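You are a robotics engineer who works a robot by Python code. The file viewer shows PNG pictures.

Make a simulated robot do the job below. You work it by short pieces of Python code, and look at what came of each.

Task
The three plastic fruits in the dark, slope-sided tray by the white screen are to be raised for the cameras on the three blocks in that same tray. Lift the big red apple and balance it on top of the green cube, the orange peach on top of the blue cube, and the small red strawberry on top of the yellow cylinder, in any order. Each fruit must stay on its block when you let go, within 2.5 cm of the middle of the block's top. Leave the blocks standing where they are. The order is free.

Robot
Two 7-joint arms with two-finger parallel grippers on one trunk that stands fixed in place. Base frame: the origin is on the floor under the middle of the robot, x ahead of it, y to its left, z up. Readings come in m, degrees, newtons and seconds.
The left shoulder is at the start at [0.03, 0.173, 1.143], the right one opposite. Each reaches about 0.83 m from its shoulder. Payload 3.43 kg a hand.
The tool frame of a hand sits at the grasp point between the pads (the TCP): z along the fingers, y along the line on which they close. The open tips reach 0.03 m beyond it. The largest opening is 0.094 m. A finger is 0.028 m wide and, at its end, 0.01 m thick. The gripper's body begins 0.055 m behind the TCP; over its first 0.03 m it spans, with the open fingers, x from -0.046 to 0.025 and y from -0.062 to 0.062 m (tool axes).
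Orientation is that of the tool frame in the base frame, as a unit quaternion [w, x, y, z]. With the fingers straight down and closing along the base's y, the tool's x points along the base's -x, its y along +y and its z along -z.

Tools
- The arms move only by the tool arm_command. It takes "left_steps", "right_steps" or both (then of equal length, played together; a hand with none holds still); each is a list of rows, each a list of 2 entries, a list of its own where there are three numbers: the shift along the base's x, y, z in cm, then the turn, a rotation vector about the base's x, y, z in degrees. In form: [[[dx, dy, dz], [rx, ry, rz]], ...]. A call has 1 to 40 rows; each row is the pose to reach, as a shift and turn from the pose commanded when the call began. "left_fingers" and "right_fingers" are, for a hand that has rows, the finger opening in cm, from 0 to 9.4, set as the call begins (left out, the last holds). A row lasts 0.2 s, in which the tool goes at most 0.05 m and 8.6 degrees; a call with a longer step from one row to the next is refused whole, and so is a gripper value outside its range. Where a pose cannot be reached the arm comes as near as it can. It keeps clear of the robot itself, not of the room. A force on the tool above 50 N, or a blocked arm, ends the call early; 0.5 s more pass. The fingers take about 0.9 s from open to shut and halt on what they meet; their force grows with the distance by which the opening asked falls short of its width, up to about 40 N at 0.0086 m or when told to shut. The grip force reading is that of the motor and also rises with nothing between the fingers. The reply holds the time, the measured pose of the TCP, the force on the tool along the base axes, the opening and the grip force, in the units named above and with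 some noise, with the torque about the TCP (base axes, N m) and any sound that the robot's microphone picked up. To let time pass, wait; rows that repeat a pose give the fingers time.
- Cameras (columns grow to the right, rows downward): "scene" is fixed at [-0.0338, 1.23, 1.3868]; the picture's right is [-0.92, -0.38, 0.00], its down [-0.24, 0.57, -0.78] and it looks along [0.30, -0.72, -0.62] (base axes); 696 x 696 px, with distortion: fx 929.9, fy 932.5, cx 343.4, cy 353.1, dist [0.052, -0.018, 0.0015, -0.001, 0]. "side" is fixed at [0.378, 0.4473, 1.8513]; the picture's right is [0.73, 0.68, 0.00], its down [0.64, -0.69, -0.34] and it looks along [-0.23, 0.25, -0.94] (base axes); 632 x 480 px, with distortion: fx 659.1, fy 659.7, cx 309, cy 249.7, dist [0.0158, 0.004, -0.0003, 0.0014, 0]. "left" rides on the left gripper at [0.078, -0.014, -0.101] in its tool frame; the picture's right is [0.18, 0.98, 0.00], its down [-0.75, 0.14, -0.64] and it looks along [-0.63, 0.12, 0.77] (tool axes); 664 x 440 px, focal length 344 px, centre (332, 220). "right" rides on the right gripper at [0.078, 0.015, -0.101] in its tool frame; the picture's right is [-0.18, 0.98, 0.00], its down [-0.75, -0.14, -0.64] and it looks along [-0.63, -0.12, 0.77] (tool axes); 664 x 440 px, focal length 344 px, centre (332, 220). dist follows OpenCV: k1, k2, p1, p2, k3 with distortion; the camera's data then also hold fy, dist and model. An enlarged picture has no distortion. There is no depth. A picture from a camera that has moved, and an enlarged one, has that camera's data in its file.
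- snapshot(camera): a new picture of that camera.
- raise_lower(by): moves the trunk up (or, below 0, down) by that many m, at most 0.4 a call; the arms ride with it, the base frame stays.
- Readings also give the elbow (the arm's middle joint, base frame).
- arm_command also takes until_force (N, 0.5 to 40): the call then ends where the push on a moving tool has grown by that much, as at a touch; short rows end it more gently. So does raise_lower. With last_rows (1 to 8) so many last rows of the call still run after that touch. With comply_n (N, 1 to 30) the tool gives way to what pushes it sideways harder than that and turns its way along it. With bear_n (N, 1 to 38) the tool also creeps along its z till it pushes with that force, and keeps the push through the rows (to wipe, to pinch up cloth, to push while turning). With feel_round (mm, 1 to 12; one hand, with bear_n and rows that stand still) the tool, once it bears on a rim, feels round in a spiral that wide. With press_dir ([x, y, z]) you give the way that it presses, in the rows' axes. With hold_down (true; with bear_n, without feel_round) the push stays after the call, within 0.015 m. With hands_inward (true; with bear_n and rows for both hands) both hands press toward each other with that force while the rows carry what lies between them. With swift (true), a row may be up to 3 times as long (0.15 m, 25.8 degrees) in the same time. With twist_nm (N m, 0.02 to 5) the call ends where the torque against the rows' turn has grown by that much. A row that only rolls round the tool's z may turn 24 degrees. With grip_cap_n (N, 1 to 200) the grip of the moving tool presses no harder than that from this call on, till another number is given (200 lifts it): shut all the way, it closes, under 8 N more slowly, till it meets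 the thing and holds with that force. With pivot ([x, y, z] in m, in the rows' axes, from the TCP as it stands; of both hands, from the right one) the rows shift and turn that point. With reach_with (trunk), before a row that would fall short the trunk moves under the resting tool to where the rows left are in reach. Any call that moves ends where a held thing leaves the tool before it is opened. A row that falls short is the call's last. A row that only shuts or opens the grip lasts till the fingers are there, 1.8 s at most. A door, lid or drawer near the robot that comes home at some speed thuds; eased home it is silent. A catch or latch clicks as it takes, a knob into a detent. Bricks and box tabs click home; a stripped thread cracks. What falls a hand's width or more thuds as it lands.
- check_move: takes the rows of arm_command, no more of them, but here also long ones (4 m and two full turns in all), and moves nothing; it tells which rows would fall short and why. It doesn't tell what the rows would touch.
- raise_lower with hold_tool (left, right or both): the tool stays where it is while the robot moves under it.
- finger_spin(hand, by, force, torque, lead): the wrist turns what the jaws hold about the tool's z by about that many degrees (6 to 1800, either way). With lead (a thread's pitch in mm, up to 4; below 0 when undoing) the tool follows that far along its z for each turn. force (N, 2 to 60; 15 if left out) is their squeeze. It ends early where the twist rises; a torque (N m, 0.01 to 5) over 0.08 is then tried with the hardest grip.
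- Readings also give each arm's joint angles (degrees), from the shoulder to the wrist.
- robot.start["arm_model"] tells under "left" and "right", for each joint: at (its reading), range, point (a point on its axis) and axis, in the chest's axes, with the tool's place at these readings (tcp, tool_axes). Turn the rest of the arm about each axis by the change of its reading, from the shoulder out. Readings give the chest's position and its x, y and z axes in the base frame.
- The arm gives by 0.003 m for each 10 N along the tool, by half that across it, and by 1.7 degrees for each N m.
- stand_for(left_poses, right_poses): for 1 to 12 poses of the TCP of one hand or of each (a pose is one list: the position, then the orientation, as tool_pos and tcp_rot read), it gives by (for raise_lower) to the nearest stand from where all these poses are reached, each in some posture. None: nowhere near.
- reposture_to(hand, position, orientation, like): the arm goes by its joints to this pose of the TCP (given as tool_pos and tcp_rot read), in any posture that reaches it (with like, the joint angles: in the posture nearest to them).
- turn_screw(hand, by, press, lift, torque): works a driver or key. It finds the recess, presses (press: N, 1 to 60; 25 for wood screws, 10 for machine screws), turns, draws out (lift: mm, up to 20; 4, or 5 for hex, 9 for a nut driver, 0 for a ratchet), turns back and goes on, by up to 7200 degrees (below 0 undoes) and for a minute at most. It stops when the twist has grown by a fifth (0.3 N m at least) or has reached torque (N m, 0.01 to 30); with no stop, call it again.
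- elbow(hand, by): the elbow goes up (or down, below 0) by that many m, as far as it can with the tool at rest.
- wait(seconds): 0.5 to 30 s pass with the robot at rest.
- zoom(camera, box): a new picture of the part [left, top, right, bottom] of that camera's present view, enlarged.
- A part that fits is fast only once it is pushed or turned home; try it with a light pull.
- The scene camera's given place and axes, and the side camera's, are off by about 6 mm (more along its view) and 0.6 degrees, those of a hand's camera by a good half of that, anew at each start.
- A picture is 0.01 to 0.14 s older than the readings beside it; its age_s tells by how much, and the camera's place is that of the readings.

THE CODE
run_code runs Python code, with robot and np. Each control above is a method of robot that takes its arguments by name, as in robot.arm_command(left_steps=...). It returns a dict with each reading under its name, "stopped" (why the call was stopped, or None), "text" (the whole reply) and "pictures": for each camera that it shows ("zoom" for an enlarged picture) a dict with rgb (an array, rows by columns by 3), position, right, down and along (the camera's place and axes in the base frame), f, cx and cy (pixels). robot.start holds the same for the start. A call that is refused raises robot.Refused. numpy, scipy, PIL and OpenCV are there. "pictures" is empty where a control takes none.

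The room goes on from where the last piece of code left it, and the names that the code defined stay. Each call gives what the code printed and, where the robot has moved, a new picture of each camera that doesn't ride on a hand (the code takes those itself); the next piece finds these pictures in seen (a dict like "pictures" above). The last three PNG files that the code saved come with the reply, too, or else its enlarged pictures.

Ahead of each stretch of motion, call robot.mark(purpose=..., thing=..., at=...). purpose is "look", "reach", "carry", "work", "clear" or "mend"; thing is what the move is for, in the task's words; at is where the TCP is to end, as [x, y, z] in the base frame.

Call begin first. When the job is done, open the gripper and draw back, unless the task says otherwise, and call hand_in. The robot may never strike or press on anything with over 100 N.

Request:
begin()

```text
The code runs in /workdir/runs/start0.
time_s: 0.0
left_tool_pos: [0.3177, 0.3801, 1.0138]
left_tcp_rot: [0.0, 0.001, 1.0, 0.0]
left_ft_force: [-0.8, -0.1, 0.1]
left_wrist_torque: [0.01, 0.0, -0.02]
left_grip_width: 0.0939
left_grip_force: 0.0
left_joint angles: [25.0, 9.5, -5.8, 122.2, -25.4, 40.6, -12.4]
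left_elbow: [0.1097, 0.3192, 1.4241]
right_tool_pos: [0.4232, 0.0714, 1.0374]
right_tcp_rot: [0.0, 0.0, 1.0, 0.001]
right_ft_force: [0.6, -0.9, 0.3]
right_wrist_torque: [0.0, 0.01, -0.02]
right_grip_width: 0.0945
right_grip_force: 0.0
right_joint angles: [-45.1, 45.0, -16.1, 94.4, -6.9, 52.9, 37.2]
right_elbow: [0.2151, -0.081, 1.3942]
trunk travel left (down, up): [-0.26, 0.15]
chest position: [-0.0, -0.0, 1.1429]
chest axes: [[1.0, 0.0, 0.0], [0.0, 1.0, 0.0], [0.0, 0.0, 1.0]]
at 0 s; pictures: scene, side
```

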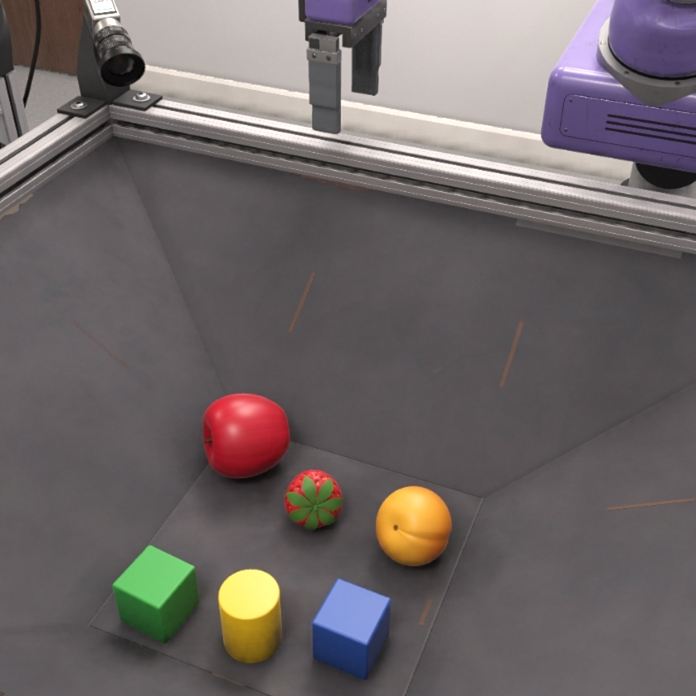

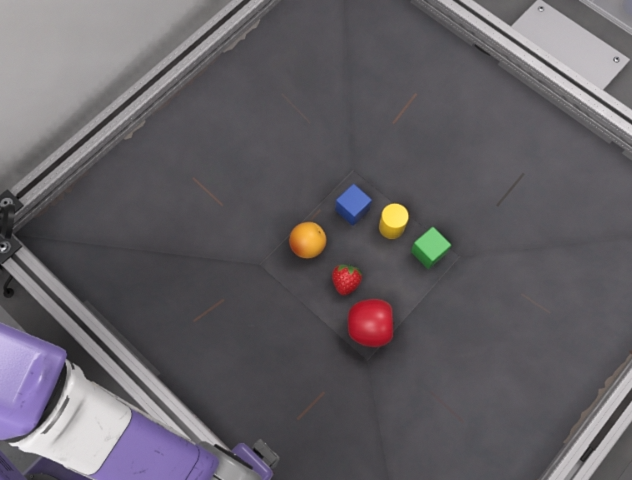

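```python
import json
S=robot.start
print(S.keys())
print(S['arm_model'])
for k,p in S['pictures'].items():
    print(k,{a:b for a,b in p.items() if a!='rgb'})
z1=robot.zoom(camera='scene',box=[80,360,500,696])
z2=robot.zoom(camera='side',box=[255,160,475,370])
for z in (z1,z2):
    for k,p in z['pictures'].items():
        print(k,p['rgb'].shape,{a:b for a,b in p.items() if a!='rgb'})
```

```text
dict_keys(['stopped', 'text', 'time_s', 'left_tool_pos', 'left_tcp_rot', 'left_ft_force', 'left_wrist_torque', 'left_grip_width', 'left_grip_force', 'left_joint angles', 'left_elbow', 'right_tool_pos', 'right_tcp_rot', 'right_ft_force', 'right_wrist_torque', 'right_grip_width', 'right_grip_force', 'right_joint angles', 'right_elbow', 'trunk travel left (down, up)', 'chest position', 'chest axes', 'pictures', 'arm_model'])
{'left': {'at': [25.01, 9.45, -5.83, 122.25, -25.38, 40.64, -12.38], 'range': [[-129.0, 129.0], [-84.0, 118.0], [-147.0, 147.0], [2.0, 147.0], [-164.0, 164.0], [-115.0, 115.0], [-172.0, 172.0]], 'point': [[0.03, 0.1192, -0.1485], [0.03, 0.1734, 0.0], [0.0444, 0.2125, 0.0873], [0.108, 0.3184, 0.2795], [0.1891, 0.3518, 0.2281], [0.3179, 0.3802, 0.0746], [0.318, 0.3802, 0.0046]], 'axis': [[0.0, 0.3429, 0.9394], [-0.4228, 0.8513, -0.3108], [-0.1489, -0.4035, -0.9028], [-0.5113, 0.8129, -0.279], [-0.6364, -0.14, 0.7586], [-0.2145, 0.9767, 0.0003], [-0.0004, -0.0004, 1.0]], 'slides': [False, False, False, False, False, False, False], 'tcp': [0.318, 0.3802, -0.1304], 'tool_axes': [[-1.0, -0.0001, -0.0004], [-0.0001, 1.0, 0.0004], [0.0004, 0.0004, -1.0]]}, 'right': {'at': [-45.14, 45.02, -16.14, 94.37, -6.87, 52.94, 37.16], 'range': [[-129.0, 129.0], [-84.0, 118.0], [-147.0, 147.0], [2.0, 147.0], [-164.0, 164.0], [-115.0, 115.0], [-172.0, 172.0]], 'point': [[0.03, -0.1192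, -0.1485], [0.03, -0.1734, 0.0], [0.0783, -0.1513, 0.0809], [0.2149, -0.082, 0.2503], [0.2949, -0.0266, 0.221], [0.4236, 0.0709, 0.0991], [0.4236, 0.0709, 0.0291]], 'axis': [[0.0, 0.3429, -0.9394], [-0.7088, 0.6626, 0.2419], [0.499, 0.2286, 0.8359], [-0.5423, 0.8347, 0.0954], [0.6359, 0.482, -0.6027], [-0.6041, 0.7969, 0.0], [0.0, -0.0001, -1.0]], 'slides': [False, False, False, False, False, False, False], 'tcp': [0.4236, 0.0709, -0.1059], 'tool_axes': [[-1.0, -0.0001, 0.0], [-0.0001, 1.0, -0.0001], [0.0, -0.0001, -1.0]]}}
scene {'position': array([-0.0338,  1.23  ,  1.3868]), 'right': array([-0.9231, -0.3845,  0.    ]), 'down': array([-0.2383,  0.572 , -0.7849]), 'along': array([ 0.3018, -0.7245, -0.6196]), 'f': 929.9, 'cx': 343.4, 'cy': 353.1, 'fy': 932.5, 'dist': array([ 0.052 , -0.018 ,  0.0015, -0.001 ,  0.    ]), 'model': 'radial', 'age_s': 0.104}
right {'position': array([0.3456, 0.0843, 1.1379]), 'right': array([ 0.1822,  0.9832, -0.001 ]), 'down': array([ 0.7532, -0.139 ,  0.6429]), 'along': array([ 0.632 , -0.1179, -0.766 ]), 'f': 343.5, 'cx': 332.0, 'cy': 220.0, 'age_s': 0.034}
left {'position': array([0.2401, 0.3676, 1.1141]), 'right': array([-1.821e-01,  9.833e-01,  1.000e-04]), 'down': array([0.7533, 0.1394, 0.6426]), 'along': array([ 0.6319,  0.1171, -0.7661]), 'f': 343.5, 'cx': 332.0, 'cy': 220.0, 'age_s': 0.037}
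side {'position': array([0.378 , 0.4473, 1.8513]), 'right': array([0.7335, 0.6797, 0.    ]), 'down': array([ 0.6401, -0.6907, -0.3364]), 'along': array([-0.2287,  0.2468, -0.9417]), 'f': 659.1, 'cx': 309.0, 'cy': 249.7, 'fy': 659.7, 'dist': array([ 0.0158,  0.004 , -0.0003,  0.0014,  0.    ]), 'model': 'radial', 'age_s': 0.094}
zoom (696, 696, 3) {'position': array([-0.0338,  1.23  ,  1.3868]), 'right': array([-0.9231, -0.3845,  0.    ]), 'down': array([-0.2383,  0.572 , -0.7849]), 'along': array([ 0.3018, -0.7245, -0.6196]), 'f': 1546.1, 'cx': 435.8, 'cy': 110.6, 'age_s': 0.104}
zoom (479, 632, 3) {'position': array([0.378 , 0.4473, 1.8513]), 'right': array([0.7335, 0.6797, 0.    ]), 'down': array([ 0.6401, -0.6907, -0.3364]), 'along': array([-0.2287,  0.2468, -0.9417]), 'f': 1504.6, 'cx': 188.5, 'cy': 204.3, 'age_s': 0.094}
at 0 s; pictures: 002_zoom.png, 003_zoom.png
```

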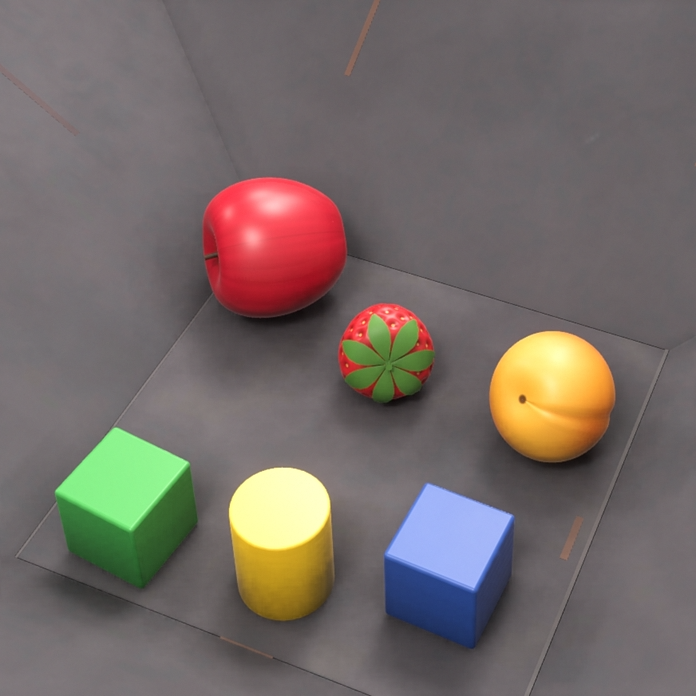

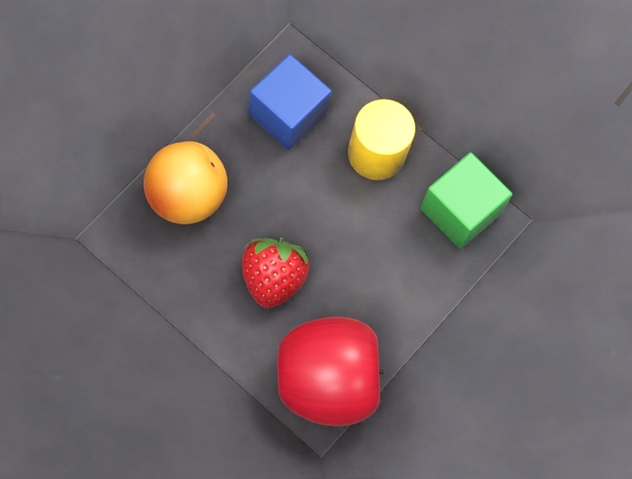

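```python
import cv2
from PIL import Image
from scipy.spatial.transform import Rotation as Rot
A=z1['pictures']['zoom'];B=z2['pictures']['zoom']
def ray(p,uv):
    if 'dist' in p:
        K=np.array([[p['f'],0,p['cx']],[0,p['fy'],p['cy']],[0,0,1]])
        x,y=cv2.undistortPoints(np.array([[uv]],float),K,np.array(p['dist']))[0,0]
    else:
        x=(uv[0]-p['cx'])/p['f'];y=(uv[1]-p['cy'])/p['f']
    d=p['along']+x*p['right']+y*p['down']
    return np.array(p['position']),d/np.linalg.norm(d)
def tri(*obs):
    M=np.zeros((3,3));b=np.zeros(3);rs=[]
    for p,uv in obs:
        o,d=ray(p,uv);P=np.eye(3)-np.outer(d,d);M+=P;b+=P@o;rs.append((o,P))
    X=np.linalg.solve(M,b)
    return X,[np.linalg.norm(P@(X-o)) for o,P in rs]
def onz(p,uv,z):
    o,d=ray(p,uv);return o+d*(z-o[2])/d[2]
def proj(p,X):
    v=np.array(X)-p['position'];x=v@p['right']/(v@p['along']);y=v@p['down']/(v@p['along'])
    if 'dist' in p:
        k1,k2,p1,p2,k3=p['dist'];r2=x*x+y*y;k=1+k1*r2+k2*r2*r2
        x,y=x*k+2*p1*x*y+p2*(r2+2*x*x),y*k+p1*(r2+2*y*y)+2*p2*x*y
    return np.stack([p['cx']+p['f']*x,p['cy']+p.get('fy',p['f'])*y],-1)
np.set_printoptions(precision=4,suppress=True)
pts={'apple':((275,247),(329,371)),'peach':((552,396),(185.5,182)),'straw':((387,353),(275,271)),
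'green':((123,478),(471,192)),'yellow':((280,508),(385,125.5)),'blue':((450,536),(290.5,92)),
'c1':((667,349),(77,239)),'c2':((17,556),(532,220)),
'g_a':((116,428),(468,229)),'g_b':((190,463),(429,187)),'g_c':((132,529),(471,153)),'g_d':((55,494),(512,195)),
'b_a':((428,484),(292,126)),'b_b':((515,514),(250,92)),'b_c':((477,588),(290,55)),'b_d':((385,555),(331,92)),
'pstem':((522,399),(213,164.5)),'astem':((204,259),(384,372)),'sstem':((390,369),(282,239))}
for k,(a,b) in pts.items():
    print(k,*tri((A,a),(B,b)))
Image.fromarray(S['pictures']['left']['rgb']).save('l.png')
Image.fromarray(S['pictures']['right']['rgb']).save('r.png')
```

```text
apple [0.2829 0.6966 0.8074] [np.float64(0.00017749991962579312), np.float64(0.00017749991962574493)]
peach [0.11   0.734  0.8017] [np.float64(0.0005115302166549942), np.float64(0.0005115302166551755)]
straw [0.2023 0.7302 0.7905] [np.float64(0.00038663653956849453), np.float64(0.00038663653956855405)]
green [0.2722 0.8672 0.8147] [np.float64(0.0005624745847492028), np.float64(0.0005624745847491978)]
yellow [0.1938 0.8608 0.8245] [np.float64(0.0008502670460766591), np.float64(0.0008502670460765717)]
blue [0.1219 0.8378 0.8131] [np.float64(0.0008002590466971568), np.float64(0.0008002590466972269)]
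c1 [0.0722 0.6527 0.7703] [np.float64(0.0003358541297886754), np.float64(0.0003358541297886257)]
c2 [0.3165 0.8985 0.7722] [np.float64(0.0009290664207860958), np.float64(0.000929066420786083)]
g_a [0.2896 0.8435 0.8157] [np.float64(0.0013712625375519615), np.float64(0.0013712625375519347)]
g_b [0.2474 0.8488 0.8161] [np.float64(0.0006434026594784705), np.float64(0.0006434026594783721)]
g_c [0.253  0.8906 0.8159] [np.float64(0.0006185605892520151), np.float64(0.0006185605892518491)]
g_d [0.296  0.8863 0.814 ] [np.float64(0.0009213238194878519), np.float64(0.0009213238194878575)]
b_a [0.1414 0.8169 0.8153] [np.float64(0.000639762417046638), np.float64(0.0006397624170466558)]
b_b [0.0995 0.8165 0.8141] [np.float64(0.000407593611521563), np.float64(0.00040759361152158)]
b_c [0.1012 0.8595 0.8148] [np.float64(0.00017600411247435988), np.float64(0.0001760041124743488)]
b_d [0.1443 0.8583 0.8135] [np.float64(0.0007769838442680757), np.float64(0.000776983844268128)]
pstem [0.1191 0.7538 0.8164] [np.float64(0.0004196739458389491), np.float64(0.0004196739458388742)]
astem [0.3123 0.722  0.81  ] [np.float64(0.0003115754177118522), np.float64(0.00031157541771197094)]
sstem [0.1918 0.7491 0.8019] [np.float64(0.0001988415046103075), np.float64(0.00019884150461029976)]
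at 0 s; pictures: l.png, r.png
```

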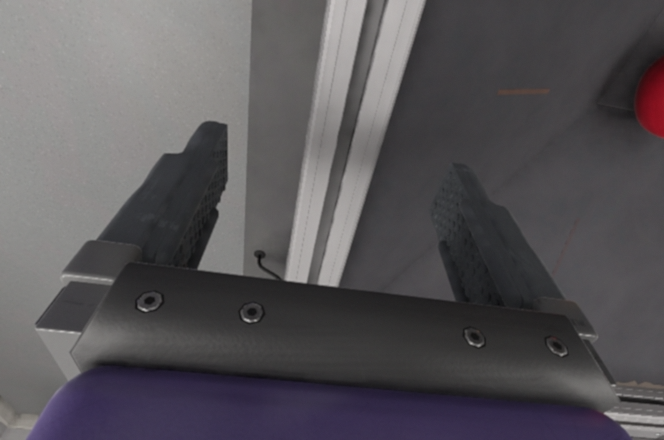

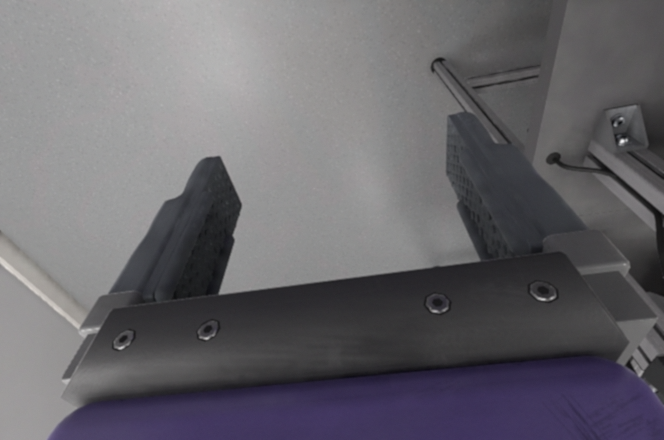

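```python
def zoom(cam,box):
    return robot.zoom(camera=cam,box=[int(b) for b in box])['pictures']['zoom']
Z={}
Z['a_sc']=zoom('scene',[187,375,307,495]);Z['a_si']=zoom('side',[318,283,424,363])
Z['s_sc']=zoom('scene',[254,440,374,560]);Z['s_si']=zoom('side',[294,239,400,319])
Z['p_sc']=zoom('scene',[354,466,474,586]);Z['p_si']=zoom('side',[255,200,361,280])
def mont(ims,name):
    h=max(i.shape[0] for i in ims)
    Image.fromarray(np.hstack([np.pad(i,((0,h-i.shape[0]),(0,0),(0,0))) for i in ims])).save(name)
for k in 'asp': mont([Z[k+'_sc']['rgb'],Z[k+'_si']['rgb']],k+'.png')
for k,v in Z.items(): print(k,v['rgb'].shape,v['f'],v['cx'],v['cy'])
```

```text
a_sc (696, 696, 3) 5405.7 907.1 -125.7
a_si (479, 632, 3) 3934.7 -53.7 -197.8
s_sc (696, 696, 3) 5398.5 518.2 -500.2
s_si (479, 632, 3) 3934.7 89.3 64.8
p_sc (696, 696, 3) 5402.1 -61.6 -650.1
p_si (479, 632, 3) 3931.6 321.9 297.1
at 0 s; pictures: a.png, s.png, p.png
```

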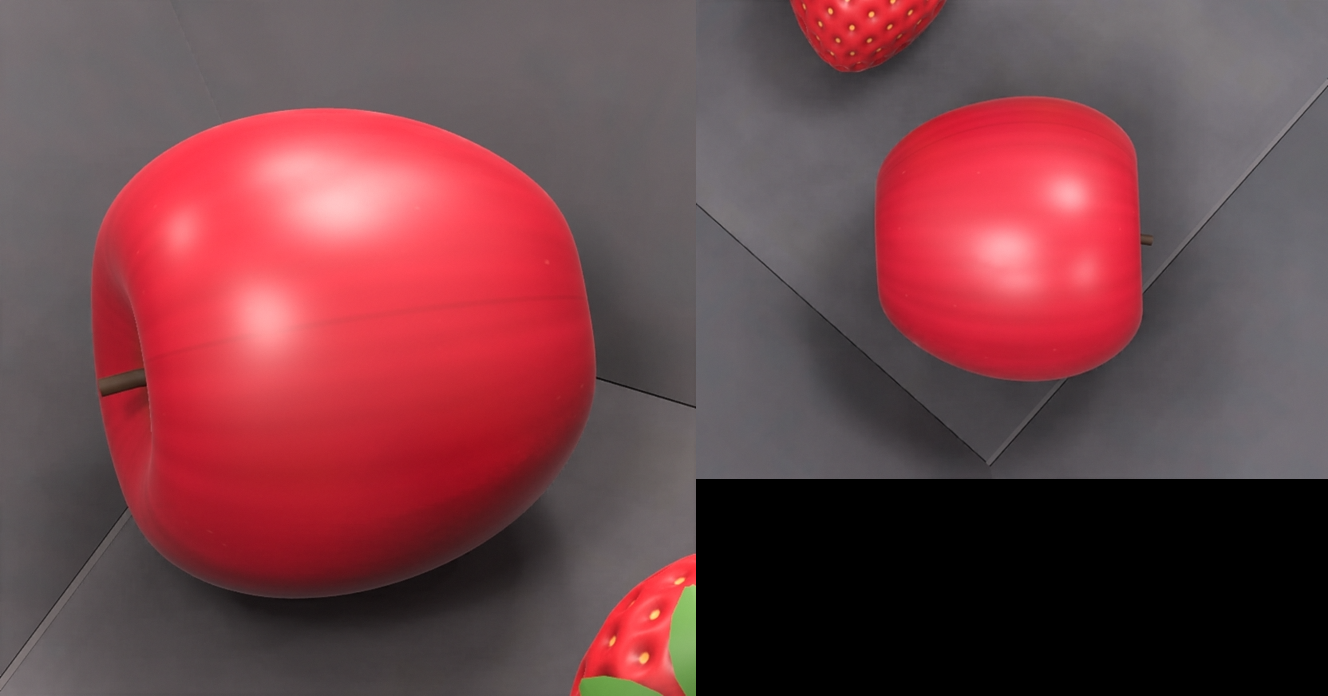

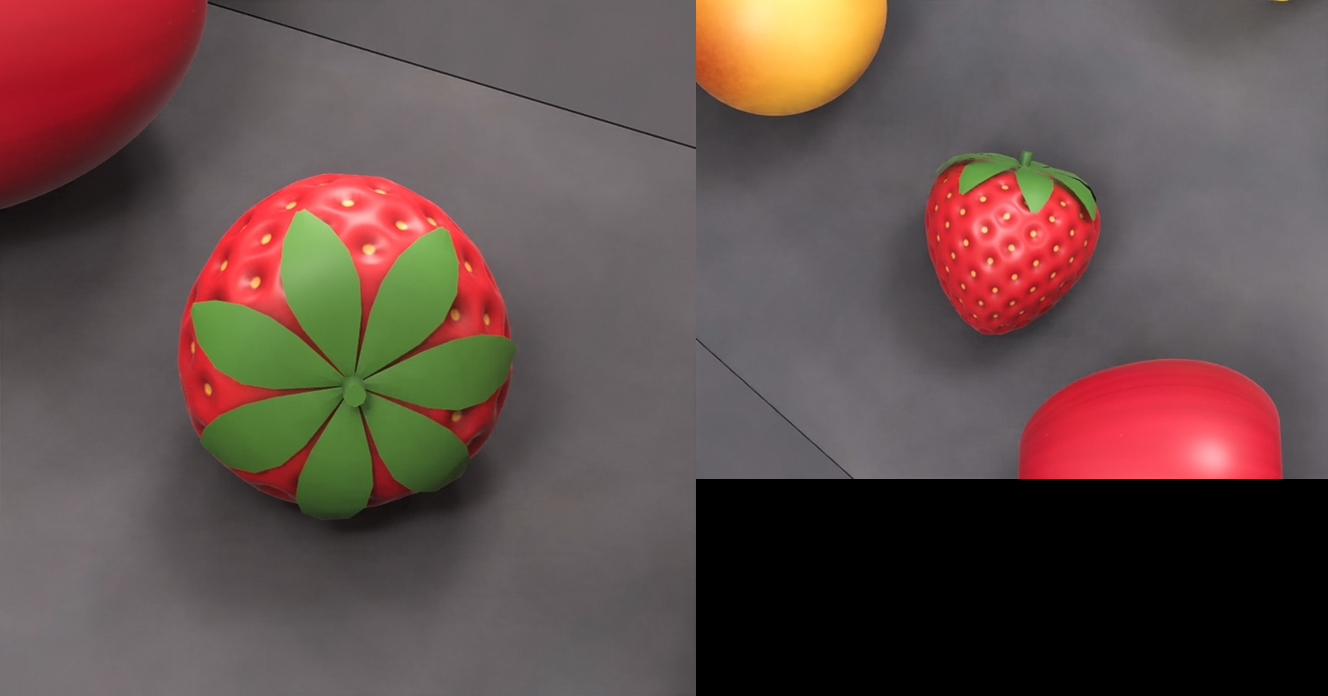

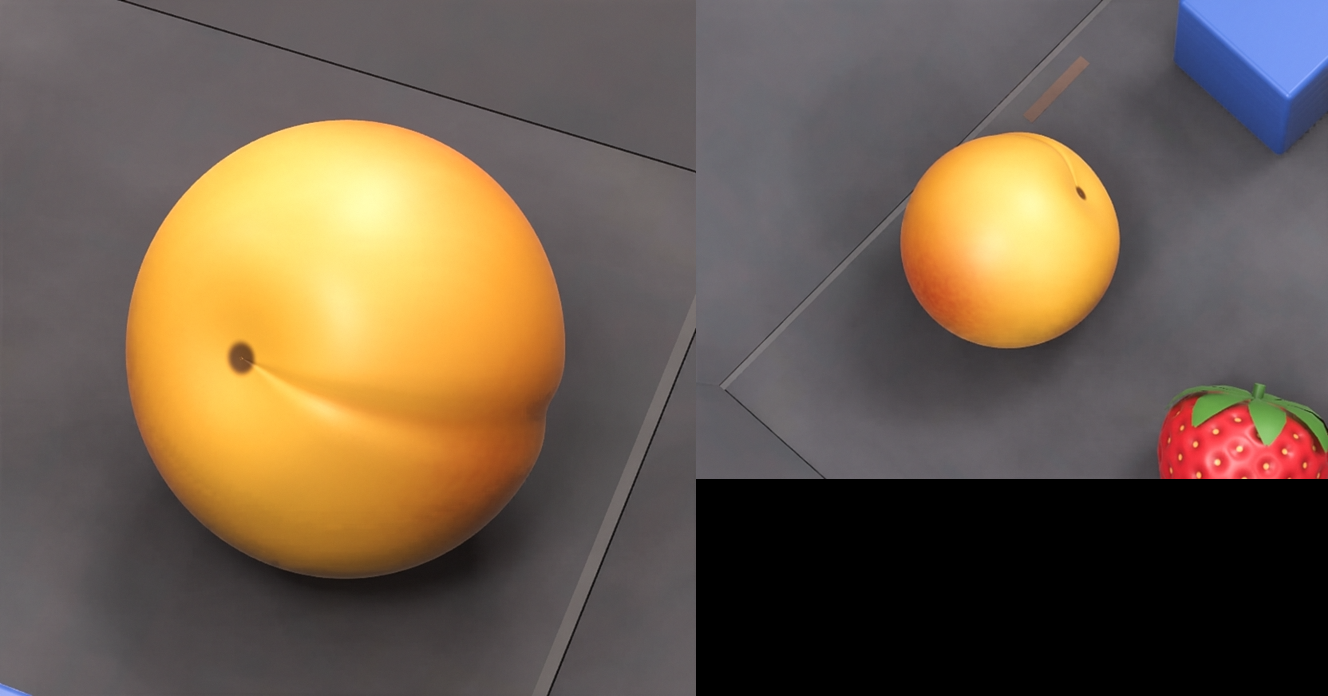

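```python
Z['g_sc']=zoom('scene',[270,0,420,150])
Z['g_si']=zoom('side',[0,250,304,480])
Z['c_sc']=zoom('scene',[0,0,240,240])
```

```text
at 0 s; pictures: 010_zoom.png, 011_zoom.png, 012_zoom.png
```

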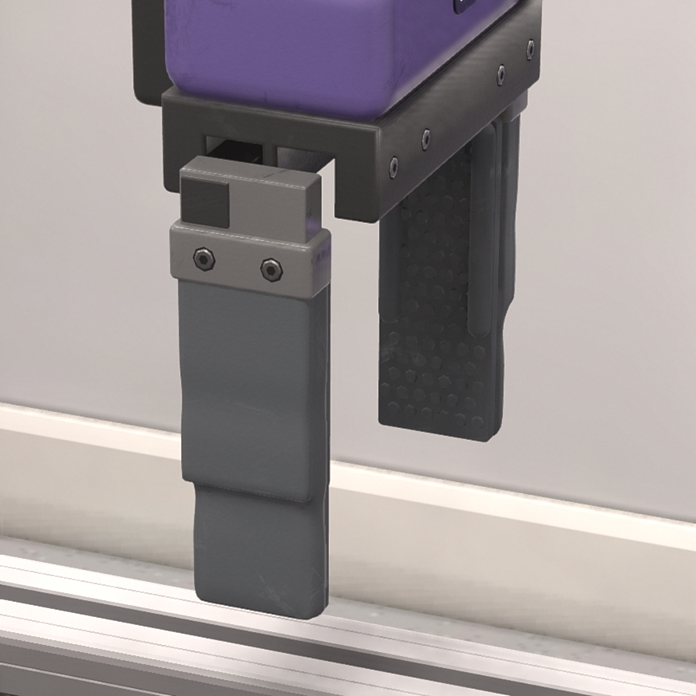

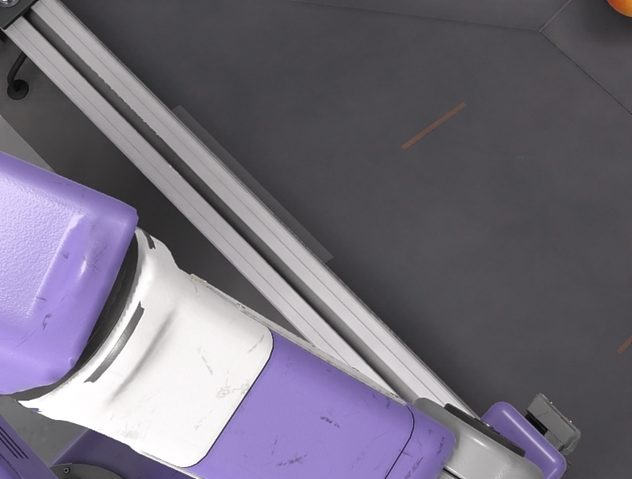

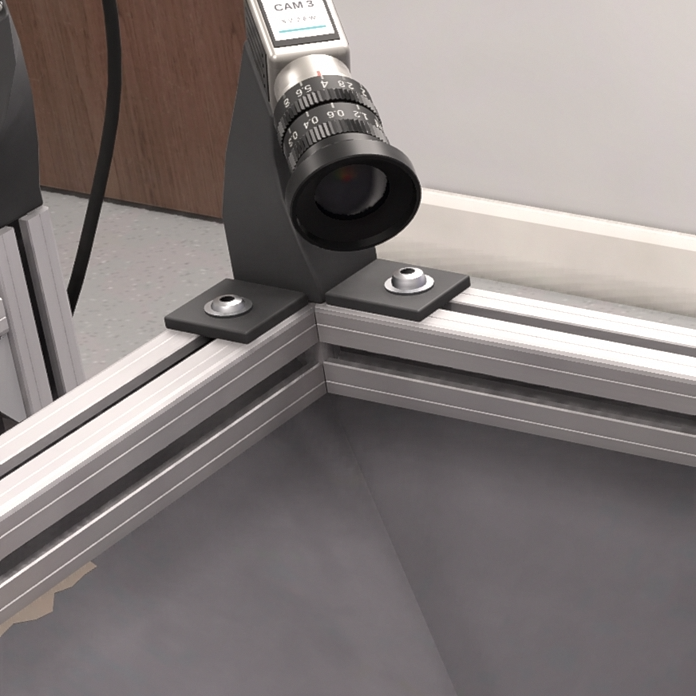

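```python
SC=S['pictures']['scene'];SI=S['pictures']['side'];L0=S['pictures']['left']
for a,b in [((313,273),(298,419)),((291,331),(324,393)),((521,322),(195,321)),((503,386),(223,301))]:
    print('tape',*tri((SC,a),(SI,b)))
print('tape hand',tri((SC,(313,273)),(SI,(298,419)),(L0,(498,92))),tri((SC,(291,331)),(SI,(324,393)),(L0,(550,92))))
print(proj(L0,tri((SC,(313,273)),(SI,(298,419)))[0]),proj(L0,tri((SC,(291,331)),(SI,(324,393)))[0]))
# rim inner top edge
for z in (0.90,0.92,0.94,0.96,0.98):
    print(z,onz(Z['c_sc'],(318,305),z),onz(Z['c_sc'],(695,375),z),onz(Z['g_si'],(60,0),z),onz(Z['g_si'],(470,410),z),onz(L0,(424,0),z),onz(L0,(327,0),z))
# fingertip check
tp=np.array(S['left_tool_pos'])
for dx in(-.014,.014):
  for dy in (-.047,.047,.057):
    print(dx,dy,proj(Z['g_sc'],tp+[dx,dy,-.03]))
def Rtool(az,t):
    a=np.radians(az);t=np.radians(t);u=np.array([np.cos(a),np.sin(a),0]);e=np.array([0,0,1.])
    z=np.sin(t)*u-np.cos(t)*e;x=np.cos(t)*u+np.sin(t)*e
    return np.stack([x,np.cross(z,x),z],1)
def quat(R):
    q=Rot.from_matrix(R).as_quat();return [float(q[3]),float(q[0]),float(q[1]),float(q[2])]
def q2R(q): return Rot.from_quat([q[1],q[2],q[3],q[0]]).as_matrix()
def pose(c,az,t,d):
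    R=Rtool(az,t);return np.array(c)-R[:,2]*d,R
def sf(c,az,t,d):
    p,R=pose(c,az,t,d)
    r=robot.stand_for(left_poses=[list(map(float,p))+quat(R)])
    return r
r=sf([.272,.867,.853],65,45,.012);print(r)
```

```text
tape [0.3033 0.5033 0.8593] [np.float64(0.0005589931185648803), np.float64(0.0005589931185647198)]
tape [0.3032 0.5605 0.8247] [np.float64(0.0009421917593625206), np.float64(0.0009421917593624769)]
tape [0.0862 0.5024 0.8578] [np.float64(0.0009361536618898097), np.float64(0.0009361536618897678)]
tape [0.085  0.558  0.8217] [np.float64(0.0008869538892437904), np.float64(0.0008869538892437547)]
tape hand (array([0.3043, 0.5035, 0.8602]), [np.float64(0.001757593983022593), np.float64(0.00044709815300233616), np.float64(0.0021578957047467314)]) (array([0.3042, 0.5617, 0.8274]), [np.float64(0.003008976867103243), np.float64(0.001147856865676802), np.float64(0.003345385826326189)])
[498.8003  87.0461] [547.3255  85.1643]
0.9 [0.6688 0.309  0.9   ] [0.485  0.3086 0.9   ] [-0.1672  0.4052  0.9   ] [0.2599 0.4063 0.9   ] [0.2584 0.4205 0.9   ] [0.2677 0.3701 0.9   ]
0.92 [0.64   0.3469 0.92  ] [0.4637 0.3465 0.92  ] [-0.1557  0.4061  0.92  ] [0.2623 0.4071 0.92  ] [0.2567 0.4156 0.92  ] [0.2652 0.3698 0.92  ]
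0.94 [0.6111 0.3847 0.94  ] [0.4424 0.3844 0.94  ] [-0.1442  0.407   0.94  ] [0.2648 0.408  0.94  ] [0.255  0.4106 0.94  ] [0.2626 0.3696 0.94  ]
0.96 [0.5822 0.4226 0.96  ] [0.4211 0.4222 0.96  ] [-0.1328  0.4079  0.96  ] [0.2673 0.4088 0.96  ] [0.2533 0.4057 0.96  ] [0.26   0.3694 0.96  ]
0.98 [0.5534 0.4604 0.98  ] [0.3997 0.4601 0.98  ] [-0.1213  0.4087  0.98  ] [0.2698 0.4097 0.98  ] [0.2516 0.4008 0.98  ] [0.2574 0.3691 0.98  ]
-0.014 -0.047 [483.968  435.3183]
-0.014 0.047 [327.0894 597.0233]
-0.014 0.057 [309.0422 615.6257]
0.014 -0.047 [372.1481 416.7715]
0.014 0.047 [208.5905 575.6842]
0.014 0.057 [189.7877 593.9529]
{'stopped': None, 'text': 'by: -0.1', 'by': -0.1, 'pictures': {}}
at 0 s; pictures: scene, side
```

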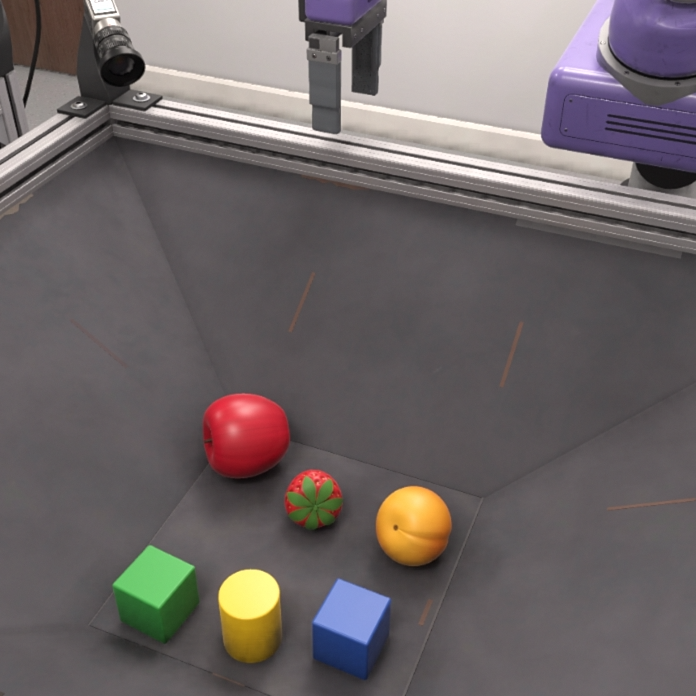

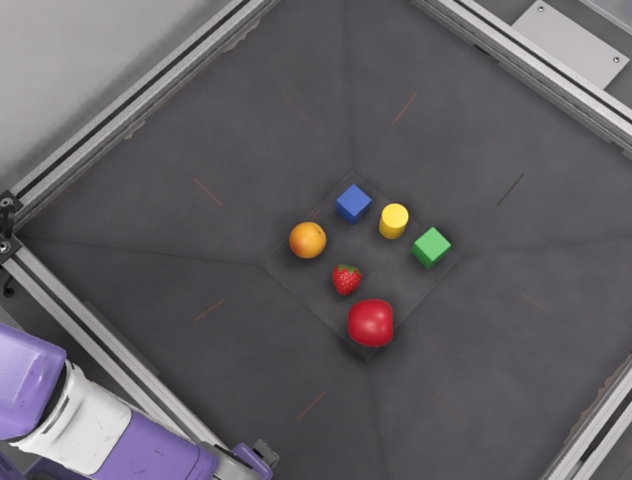

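```python
from scipy.optimize import least_squares
AM=S['arm_model']['left']
q0=np.array(AM['at']);PT=np.array(AM['point']);AX=np.array(AM['axis']);RG=np.array(AM['range'])
def fk(q,chest=1.1429):
    R=np.eye(3);t=np.zeros(3);pts=[]
    for i in range(7):
        pts.append(R@PT[i]+t)
        Ri=Rot.from_rotvec(AX[i]/np.linalg.norm(AX[i])*np.radians(q[i]-q0[i])).as_matrix()
        t=t+R@(PT[i]-Ri@PT[i]);R=R@Ri
    c=np.array([0,0,chest])
    return R@np.array(AM['tcp'])+t+c,R@np.array(AM['tool_axes']).T,np.array(pts)+c
def ik(p,R,seed,chest=1.1429,w=1e-5):
    def f(q):
        a,b,_=fk(q,chest)
        return np.r_[a-p,0.3*Rot.from_matrix(b@R.T).as_rotvec(),w*(q-seed)]
    s=least_squares(f,np.clip(seed,RG[:,0]+.1,RG[:,1]-.1),bounds=(RG[:,0],RG[:,1]))
    return s.x,np.linalg.norm(s.fun[:6])
for e in (2,10,20,30,40,50,60):
    q=q0.copy();q[3]=e;_,_,P=fk(q);print(e,np.linalg.norm(P[5]-P[1]))
def wd(c,az,t,d,ch):
    p,R=pose(c,az,t,d);w=p-0.205*R[:,2];return np.linalg.norm(w-[0.03,0.1734,ch])
for nm,c,d in (('green',[.272,.867,.853],.012),('yellow',[.194,.861,.846],.02),('blue',[.122,.838,.845],.015)):
    for az in (35,45,55,65,75):
        print(nm,az,[ (t,[round(float(wd(c,az,t,d,ch)),3) for ch in (1.143,1.063,1.023)]) for t in (35,45,50,55)])
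```

```text
2 0.6212499353284918
10 0.6239345961097575
20 0.6230223225679469
30 0.6173759200785873
40 0.6070385684562016
50 0.5920893410885743
60 0.572642639811742
green 35 [(35, [0.648, 0.639, 0.638]), (45, [0.632, 0.619, 0.617]), (50, [0.626, 0.612, 0.608]), (55, [0.622, 0.606, 0.601])]
green 45 [(35, [0.635, 0.626, 0.625]), (45, [0.615, 0.603, 0.6]), (50, [0.608, 0.594, 0.59]), (55, [0.603, 0.586, 0.581])]
green 55 [(35, [0.626, 0.617, 0.616]), (45, [0.604, 0.591, 0.589]), (50, [0.596, 0.581, 0.577]), (55, [0.589, 0.572, 0.567])]
green 65 [(35, [0.621, 0.612, 0.611]), (45, [0.598, 0.585, 0.582]), (50, [0.589, 0.574, 0.57]), (55, [0.582, 0.565, 0.56])]
green 75 [(35, [0.621, 0.611, 0.611]), (45, [0.598, 0.584, 0.582]), (50, [0.589, 0.573, 0.57]), (55, [0.582, 0.564, 0.559])]
yellow 35 [(35, [0.627, 0.617, 0.616]), (45, [0.613, 0.6, 0.598]), (50, [0.609, 0.594, 0.59]), (55, [0.606, 0.589, 0.584])]
yellow 45 [(35, [0.611, 0.602, 0.601]), (45, [0.594, 0.58, 0.578]), (50, [0.587, 0.572, 0.568]), (55, [0.583, 0.565, 0.56])]
yellow 55 [(35, [0.599, 0.59, 0.589]), (45, [0.579, 0.565, 0.562]), (50, [0.571, 0.555, 0.551]), (55, [0.565, 0.547, 0.542])]
yellow 65 [(35, [0.592, 0.582, 0.581]), (45, [0.569, 0.555, 0.552]), (50, [0.56, 0.544, 0.54]), (55, [0.554, 0.535, 0.53])]
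yellow 75 [(35, [0.589, 0.579, 0.578]), (45, [0.565, 0.551, 0.548]), (50, [0.556, 0.539, 0.536]), (55, [0.549, 0.53, 0.525])]
blue 35 [(35, [0.604, 0.594, 0.592]), (45, [0.594, 0.58, 0.577]), (50, [0.591, 0.575, 0.571]), (55, [0.59, 0.571, 0.566])]
blue 45 [(35, [0.587, 0.577, 0.575]), (45, [0.573, 0.558, 0.555]), (50, [0.568, 0.551, 0.547]), (55, [0.565, 0.546, 0.541])]
blue 55 [(35, [0.574, 0.563, 0.562]), (45, [0.556, 0.541, 0.538]), (50, [0.549, 0.532, 0.528]), (55, [0.545, 0.525, 0.52])]
blue 65 [(35, [0.564, 0.553, 0.552]), (45, [0.543, 0.528, 0.525]), (50, [0.536, 0.518, 0.514]), (55, [0.53, 0.51, 0.504])]
blue 75 [(35, [0.559, 0.547, 0.546]), (45, [0.536, 0.521, 0.517]), (50, [0.528, 0.51, 0.505]), (55, [0.522, 0.501, 0.495])]
at 0 s; pictures: none, as the robot has not moved
```

```python
rng=np.random.default_rng(0)
keys=[('apple',[.283,.697,.809],41,48,.012),('green',[.272,.867,.853],65,48,.012),('straw',[.2,.735,.793],119,48,.02),('yellow',[.194,.861,.846],42,48,.02),('peach',[.11,.734,.802],70,40,.015),('blue',[.122,.838,.845],52,40,.015)]
for ch in (1.143,1.06):
    q=q0.copy();q[6]=-120
    for nm,c,az,t,d in keys:
        p,R=pose(c,az,t,d)
        q,e=ik(p,R,q,ch);print(ch,nm,q.round(0),round(e,4),fk(q,ch)[2][3])
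for nm,c,az,t,d in keys:
    print(nm,sf(c,az,t,d)['by'])
for az in (55,65,75):
    print(az,[(t,sf([.272,.867,.853],az,t,.012)['by']) for t in (40,45,48,52,56,60)])
```

```text
1.143 apple [  62.   51.  -17.   94.  -45.  -38. -157.] 0.0 [0.1474 0.4644 1.2254]
1.143 green [  77.   61.   11.   50.  -40.    3. -159.] 0.0 [0.1021 0.4893 1.1591]
1.143 straw [ 28.  78. -65.  79.  -4.  12. -88.] 0.0 [0.2971 0.3572 1.1332]
1.143 yellow [ 63.  79. -78.  48. -47. -62. -92.] 0.0 [0.1408 0.474  1.0922]
1.143 peach [ 41.  79. -77.  98. -37. -58. -96.] 0.0 [0.2466 0.413  1.1128]
1.143 blue [ 60.  78. -83.  62. -51. -64. -87.] 0.0 [0.1587 0.4684 1.1025]
1.06 apple [  61.   37.  -16.  101.  -52.  -32. -152.] 0.0 [0.1287 0.4423 1.2123]
1.06 green [  79.   50.   15.   58.  -40.    8. -160.] 0.0 [0.0899 0.4822 1.1394]
1.06 straw [ 22.  65. -66.  87. -11.  14. -91.] 0.0 [0.294  0.3504 1.1249]
1.06 yellow [ 59.  67. -74.  56. -59. -65. -92.] 0.0 [0.1539 0.4727 1.0765]
1.06 peach [ 37.  65. -79. 104. -49. -57. -97.] 0.0 [0.2453 0.4105 1.1112]
1.06 blue [ 56.  66. -81.  68. -62. -66. -86.] 0.0 [0.1664 0.4667 1.0846]
apple 0.0
green -0.1
straw -0.1
yellow -0.1
peach 0.0
blue -0.1
55 [(40, None), (45, -0.1), (48, -0.1), (52, -0.1), (56, -0.1), (60, -0.2)]
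65 [(40, None), (45, -0.1), (48, -0.1), (52, -0.1), (56, -0.1), (60, -0.2)]
75 [(40, None), (45, -0.1), (48, -0.1), (52, -0.1), (56, -0.1), (60, -0.2)]
at 0 s; pictures: scene, side
```

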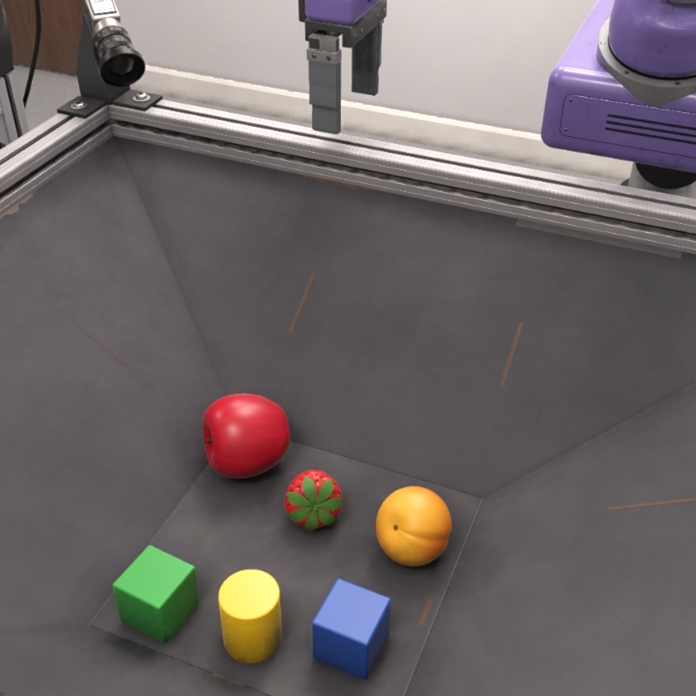

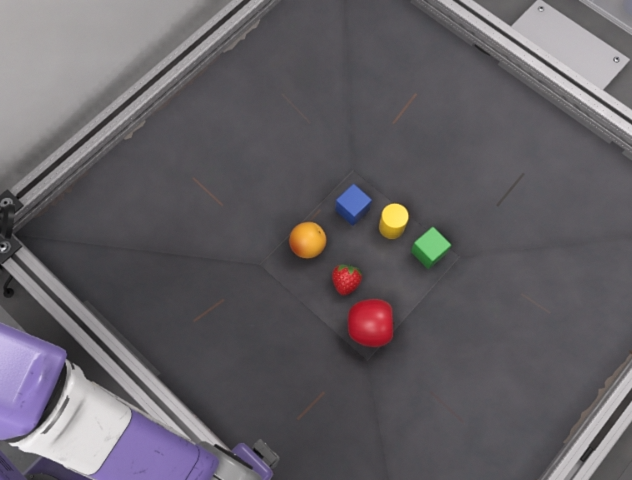

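```python
cur=[np.array(S['left_tool_pos']),q2R(S['left_tcp_rot'])]
def rows(poses,base=None):
    p0,R0=base or cur
    return [[[float(v) for v in (p-p0)*100],[float(v) for v in np.degrees(Rot.from_matrix(R@R0.T).as_rotvec())]] for p,R in poses]
seq=[(np.array([.30,.50,1.02]),Rtool(125,15)),pose([.283,.697,.84],41,48,.10)]
for nm,c,az,t,d in keys:
    up=np.array([0,0,.04])
    seq+= [pose(c+up,az,t,d),pose(c,az,t,d),pose(c+up*.5,az,t,d+.06)]
r=robot.check_move(left_steps=rows(seq));print(r['text'])
```

```text
every row is in reach
at 0 s; pictures: scene, side
```

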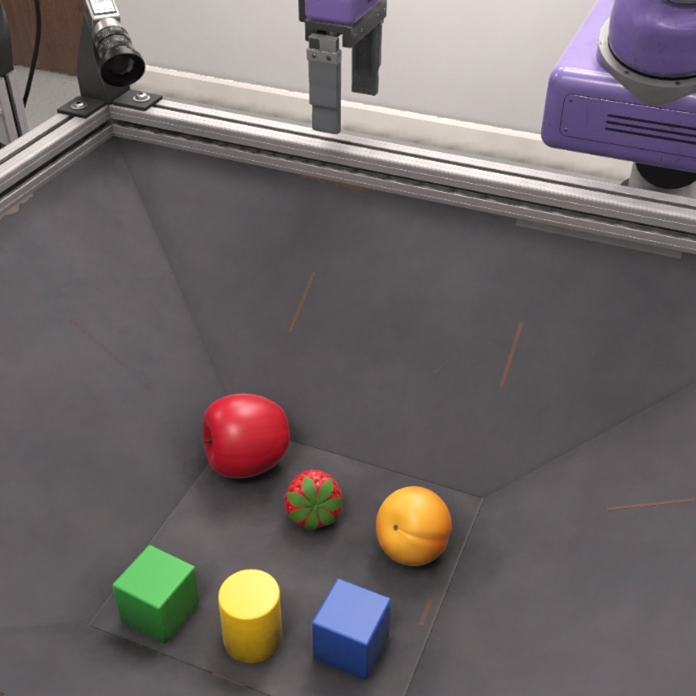

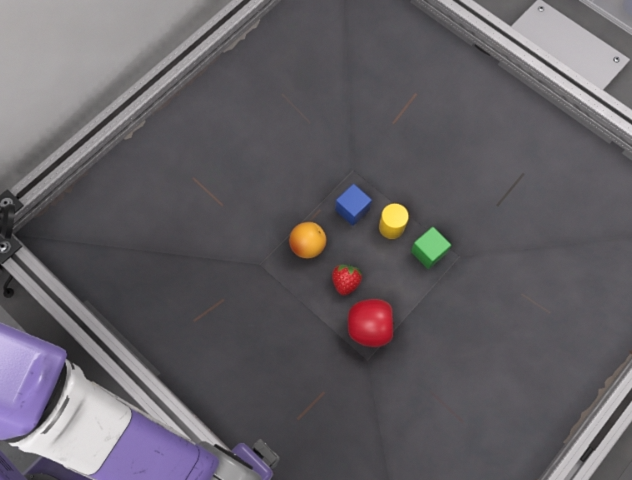

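```python
print(tri((Z['a_sc'],(100,387)),(Z['a_si'],(457,240))))
print(tri((Z['a_sc'],(313,353)),(Z['a_si'],(336,239))))
from math import comb
def bez(C,s):
    C=np.array(C,float);n=len(C)-1
    return sum(comb(n,i)*s**i*(1-s)**(n-i)*C[i] for i in range(n+1))
def ease(n,a=0.25,b=0.3):
    t=(np.arange(2000)+.5)/2000
    v=np.minimum(1,np.minimum(t/a if a else 1+0*t,(1-t)/b if b else 1+0*t));s=np.cumsum(v);s/=s[-1]
    return np.interp(np.arange(1,n+1)/n,t,s)
def path(C,n,a=.25,b=.3):
    # control points: x,y,z,az,tilt
    out=[]
    for s in ease(n,a,b):
        v=bez(C,s);out.append((v[:3],Rtool(v[3],v[4])))
    return out
def steps(P):
    Q=[tuple(cur)]+P
    return max(np.linalg.norm(a[0]-b[0]) for a,b in zip(Q,Q[1:])),max(np.degrees(Rot.from_matrix(a[1]@b[1].T).magnitude()) for a,b in zip(Q,Q[1:]))
def trayz(X):
    d=np.maximum(np.abs(X[...,0]-.1945),np.abs(X[...,1]-.7755))-.1225
    return np.where(d>.235,.953,.771+np.maximum(d,0)*.59)
def handpts(w=.094):
    g=lambda *a:np.array(np.meshgrid(*a)).reshape(3,-1).T
    P=[g(np.linspace(-.014,.014,8),[s*w/2,s*(w/2+.005),s*(w/2+.01)],np.linspace(0,.03,11)) for s in(-1,1)]
    P+=[g(np.linspace(-.014,.014,8),[s*w/2,s*(w/2+.008),s*(w/2+.016)],np.linspace(-.055,0,15)) for s in(-1,1)]
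    P+=[g(np.linspace(-.046,.025,8),np.linspace(-.062,.062,14),np.linspace(-.14,-.055,6))]
    P+=[g([.06,.1],[-.04,.02],[-.13,-.085])]
    P+=[g([-.05,0,.05],[-.05,0,.05],[-.25,-.2,-.16])]
    return np.vstack(P)
def clear(P,sph=(),w=.094):
    H=handpts(w);o=[]
    for p,R in P:
        X=p+H@R.T
        o.append([(X[:,2]-trayz(X)).min()]+[np.linalg.norm(X-np.array(s[:3]),axis=1).min()-s[3] for s in sph])
    return np.array(o)
def show(r):
    print({k:v for k,v in r.items() if k.startswith('left') or k in('stopped','time_s','chest position')})
    print([l for l in r['text'].split('\n') if not l.startswith(('left_','right_','chest','trunk','time_s'))])
def go(P,**kw):
    r=robot.arm_command(left_steps=rows(P),**kw)
    if r['stopped']: cur[:]=[np.array(r['left_tool_pos']),q2R(r['left_tcp_rot'])]
    else: cur[:]=[P[-1][0].copy(),P[-1][1].copy()]
    show(r);print('cmd',cur[0],'err',np.array(r['left_tool_pos'])-cur[0],np.degrees(Rot.from_matrix(q2R(r['left_tcp_rot'])@cur[1].T).as_rotvec()))
    return r
ac=np.array([.2875,.701,.809])
pre,Rp=pose(ac+[0,0,.012],43,46,.095)
C=[np.r_[cur[0],180,0],np.r_[.30,.47,1.03,134,5],np.r_[.225,.59,1.0,75,30],np.r_[pre,43,46]]
P=path(C,26,.18,.25)
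print(pre,steps(P));print(clear(P,[[.283,.697,.809,.043],[.2,.735,.793,.026]]).T)
print(robot.check_move(left_steps=rows(P))['text'])
q=q0.copy()
for p,R in P:
    q,e=ik(p,R,q);print(q.round(0),fk(q)[2][3].round(2),fk(q)[2][5].round(2))
```

```text
(array([0.312 , 0.7216, 0.8111]), [np.float64(0.00013906092916115333), np.float64(0.00013906092916118334)])
(array([0.2872, 0.7001, 0.8085]), [np.float64(0.0003068879138809303), np.float64(0.00030688791388071274)])
[0.2375 0.6544 0.887 ] (np.float64(0.01723257108595874), np.float64(7.730842771249318))
[[0.031  0.0317 0.0326 0.0335 0.034  0.0338 0.0329 0.0311 0.0792 0.0882
  0.0968 0.1049 0.1124 0.1191 0.1234 0.1198 0.1152 0.1095 0.1027 0.0949
  0.0872 0.0801 0.0742 0.0698 0.067  0.0661]
 [0.2697 0.2663 0.2607 0.253  0.2434 0.2335 0.2238 0.2143 0.2049 0.1956
  0.1862 0.1767 0.1671 0.1565 0.1456 0.1343 0.1226 0.1102 0.0966 0.0824
  0.0694 0.0587 0.0505 0.0448 0.0415 0.0404]
 [0.3416 0.3385 0.3334 0.3263 0.3174 0.3082 0.299  0.29   0.2809 0.2718
  0.2622 0.2518 0.2353 0.2159 0.1968 0.1776 0.159  0.1406 0.1204 0.1002
  0.0829 0.0689 0.0581 0.0505 0.0461 0.0446]]
every row is in reach
[ 25.   9.  -6. 122. -25.  41. -13.] [0.11 0.32 1.42] [0.32 0.38 1.22]
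[ 26.   9.  -6. 121. -25.  42. -16.] [0.11 0.32 1.42] [0.32 0.39 1.22]
[ 27.  10.  -6. 120. -25.  43. -21.] [0.11 0.32 1.42] [0.32 0.39 1.22]
[ 28.  10.  -5. 119. -25.  44. -28.] [0.11 0.32 1.42] [0.32 0.4  1.22]
[ 30.  10.  -5. 117. -25.  45. -36.] [0.11 0.33 1.42] [0.32 0.41 1.22]
[ 31.  11.  -5. 116. -27.  46. -44.] [0.11 0.33 1.42] [0.32 0.42 1.22]
[ 32.  11.  -5. 115. -29.  47. -51.] [0.11 0.33 1.41] [0.32 0.43 1.22]
[ 34.  12.  -5. 114. -31.  47. -58.] [0.11 0.33 1.41] [0.31 0.44 1.22]
[ 35.  12.  -6. 114. -34.  47. -64.] [0.11 0.34 1.41] [0.31 0.45 1.22]
[ 36.  13.  -6. 114. -38.  45. -70.] [0.11 0.34 1.41] [0.31 0.45 1.21]
[ 36.  13.  -7. 114. -43.  43. -75.] [0.11 0.34 1.41] [0.3  0.46 1.2 ]
[ 37.  13.  -8. 115. -48.  39. -78.] [0.11 0.34 1.41] [0.29 0.46 1.2 ]
[ 38.  13.  -9. 117. -54.  35. -81.] [0.11 0.34 1.41] [0.28 0.46 1.19]
[ 39.  14. -11. 118. -61.  30. -82.] [0.11 0.35 1.4 ] [0.27 0.47 1.18]
[ 40.  14. -13. 120. -71.  24. -81.] [0.11 0.35 1.4 ] [0.25 0.47 1.17]
[ 41.  15. -15. 121. -86.  19. -74.] [0.11 0.36 1.4 ] [0.24 0.48 1.15]
[  48.   16.  -11.  122. -110.   16.  -59.] [0.11 0.37 1.39] [0.22 0.49 1.14]
[  61.   18.    0.  122. -134.   16.  -44.] [0.09 0.38 1.38] [0.2  0.5  1.12]
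[  74.   21.   11.  121. -154.   18.  -35.] [0.08 0.4  1.37] [0.18 0.51 1.11]
[  89.   25.   25.  120. -164.   21.  -37.] [0.05 0.43 1.35] [0.17 0.52 1.09]
[ 104.   33.   41.  118. -164.   23.  -50.] [0.01 0.45 1.32] [0.15 0.53 1.07]
[ 112.   39.   50.  116. -164.   23.  -60.] [-0.03  0.46  1.29] [0.14 0.54 1.06]
[ 115.   45.   54.  114. -164.   22.  -68.] [-0.05  0.46  1.27] [0.14 0.54 1.04]
[ 117.   48.   57.  112. -164.   21.  -73.] [-0.06  0.47  1.25] [0.13 0.55 1.04]
[ 118.   50.   58.  112. -164.   21.  -76.] [-0.07  0.47  1.24] [0.13 0.55 1.03]
[ 119.   51.   58.  111. -164.   20.  -77.] [-0.07  0.47  1.24] [0.13 0.55 1.03]
at 0 s; pictures: scene, side
```

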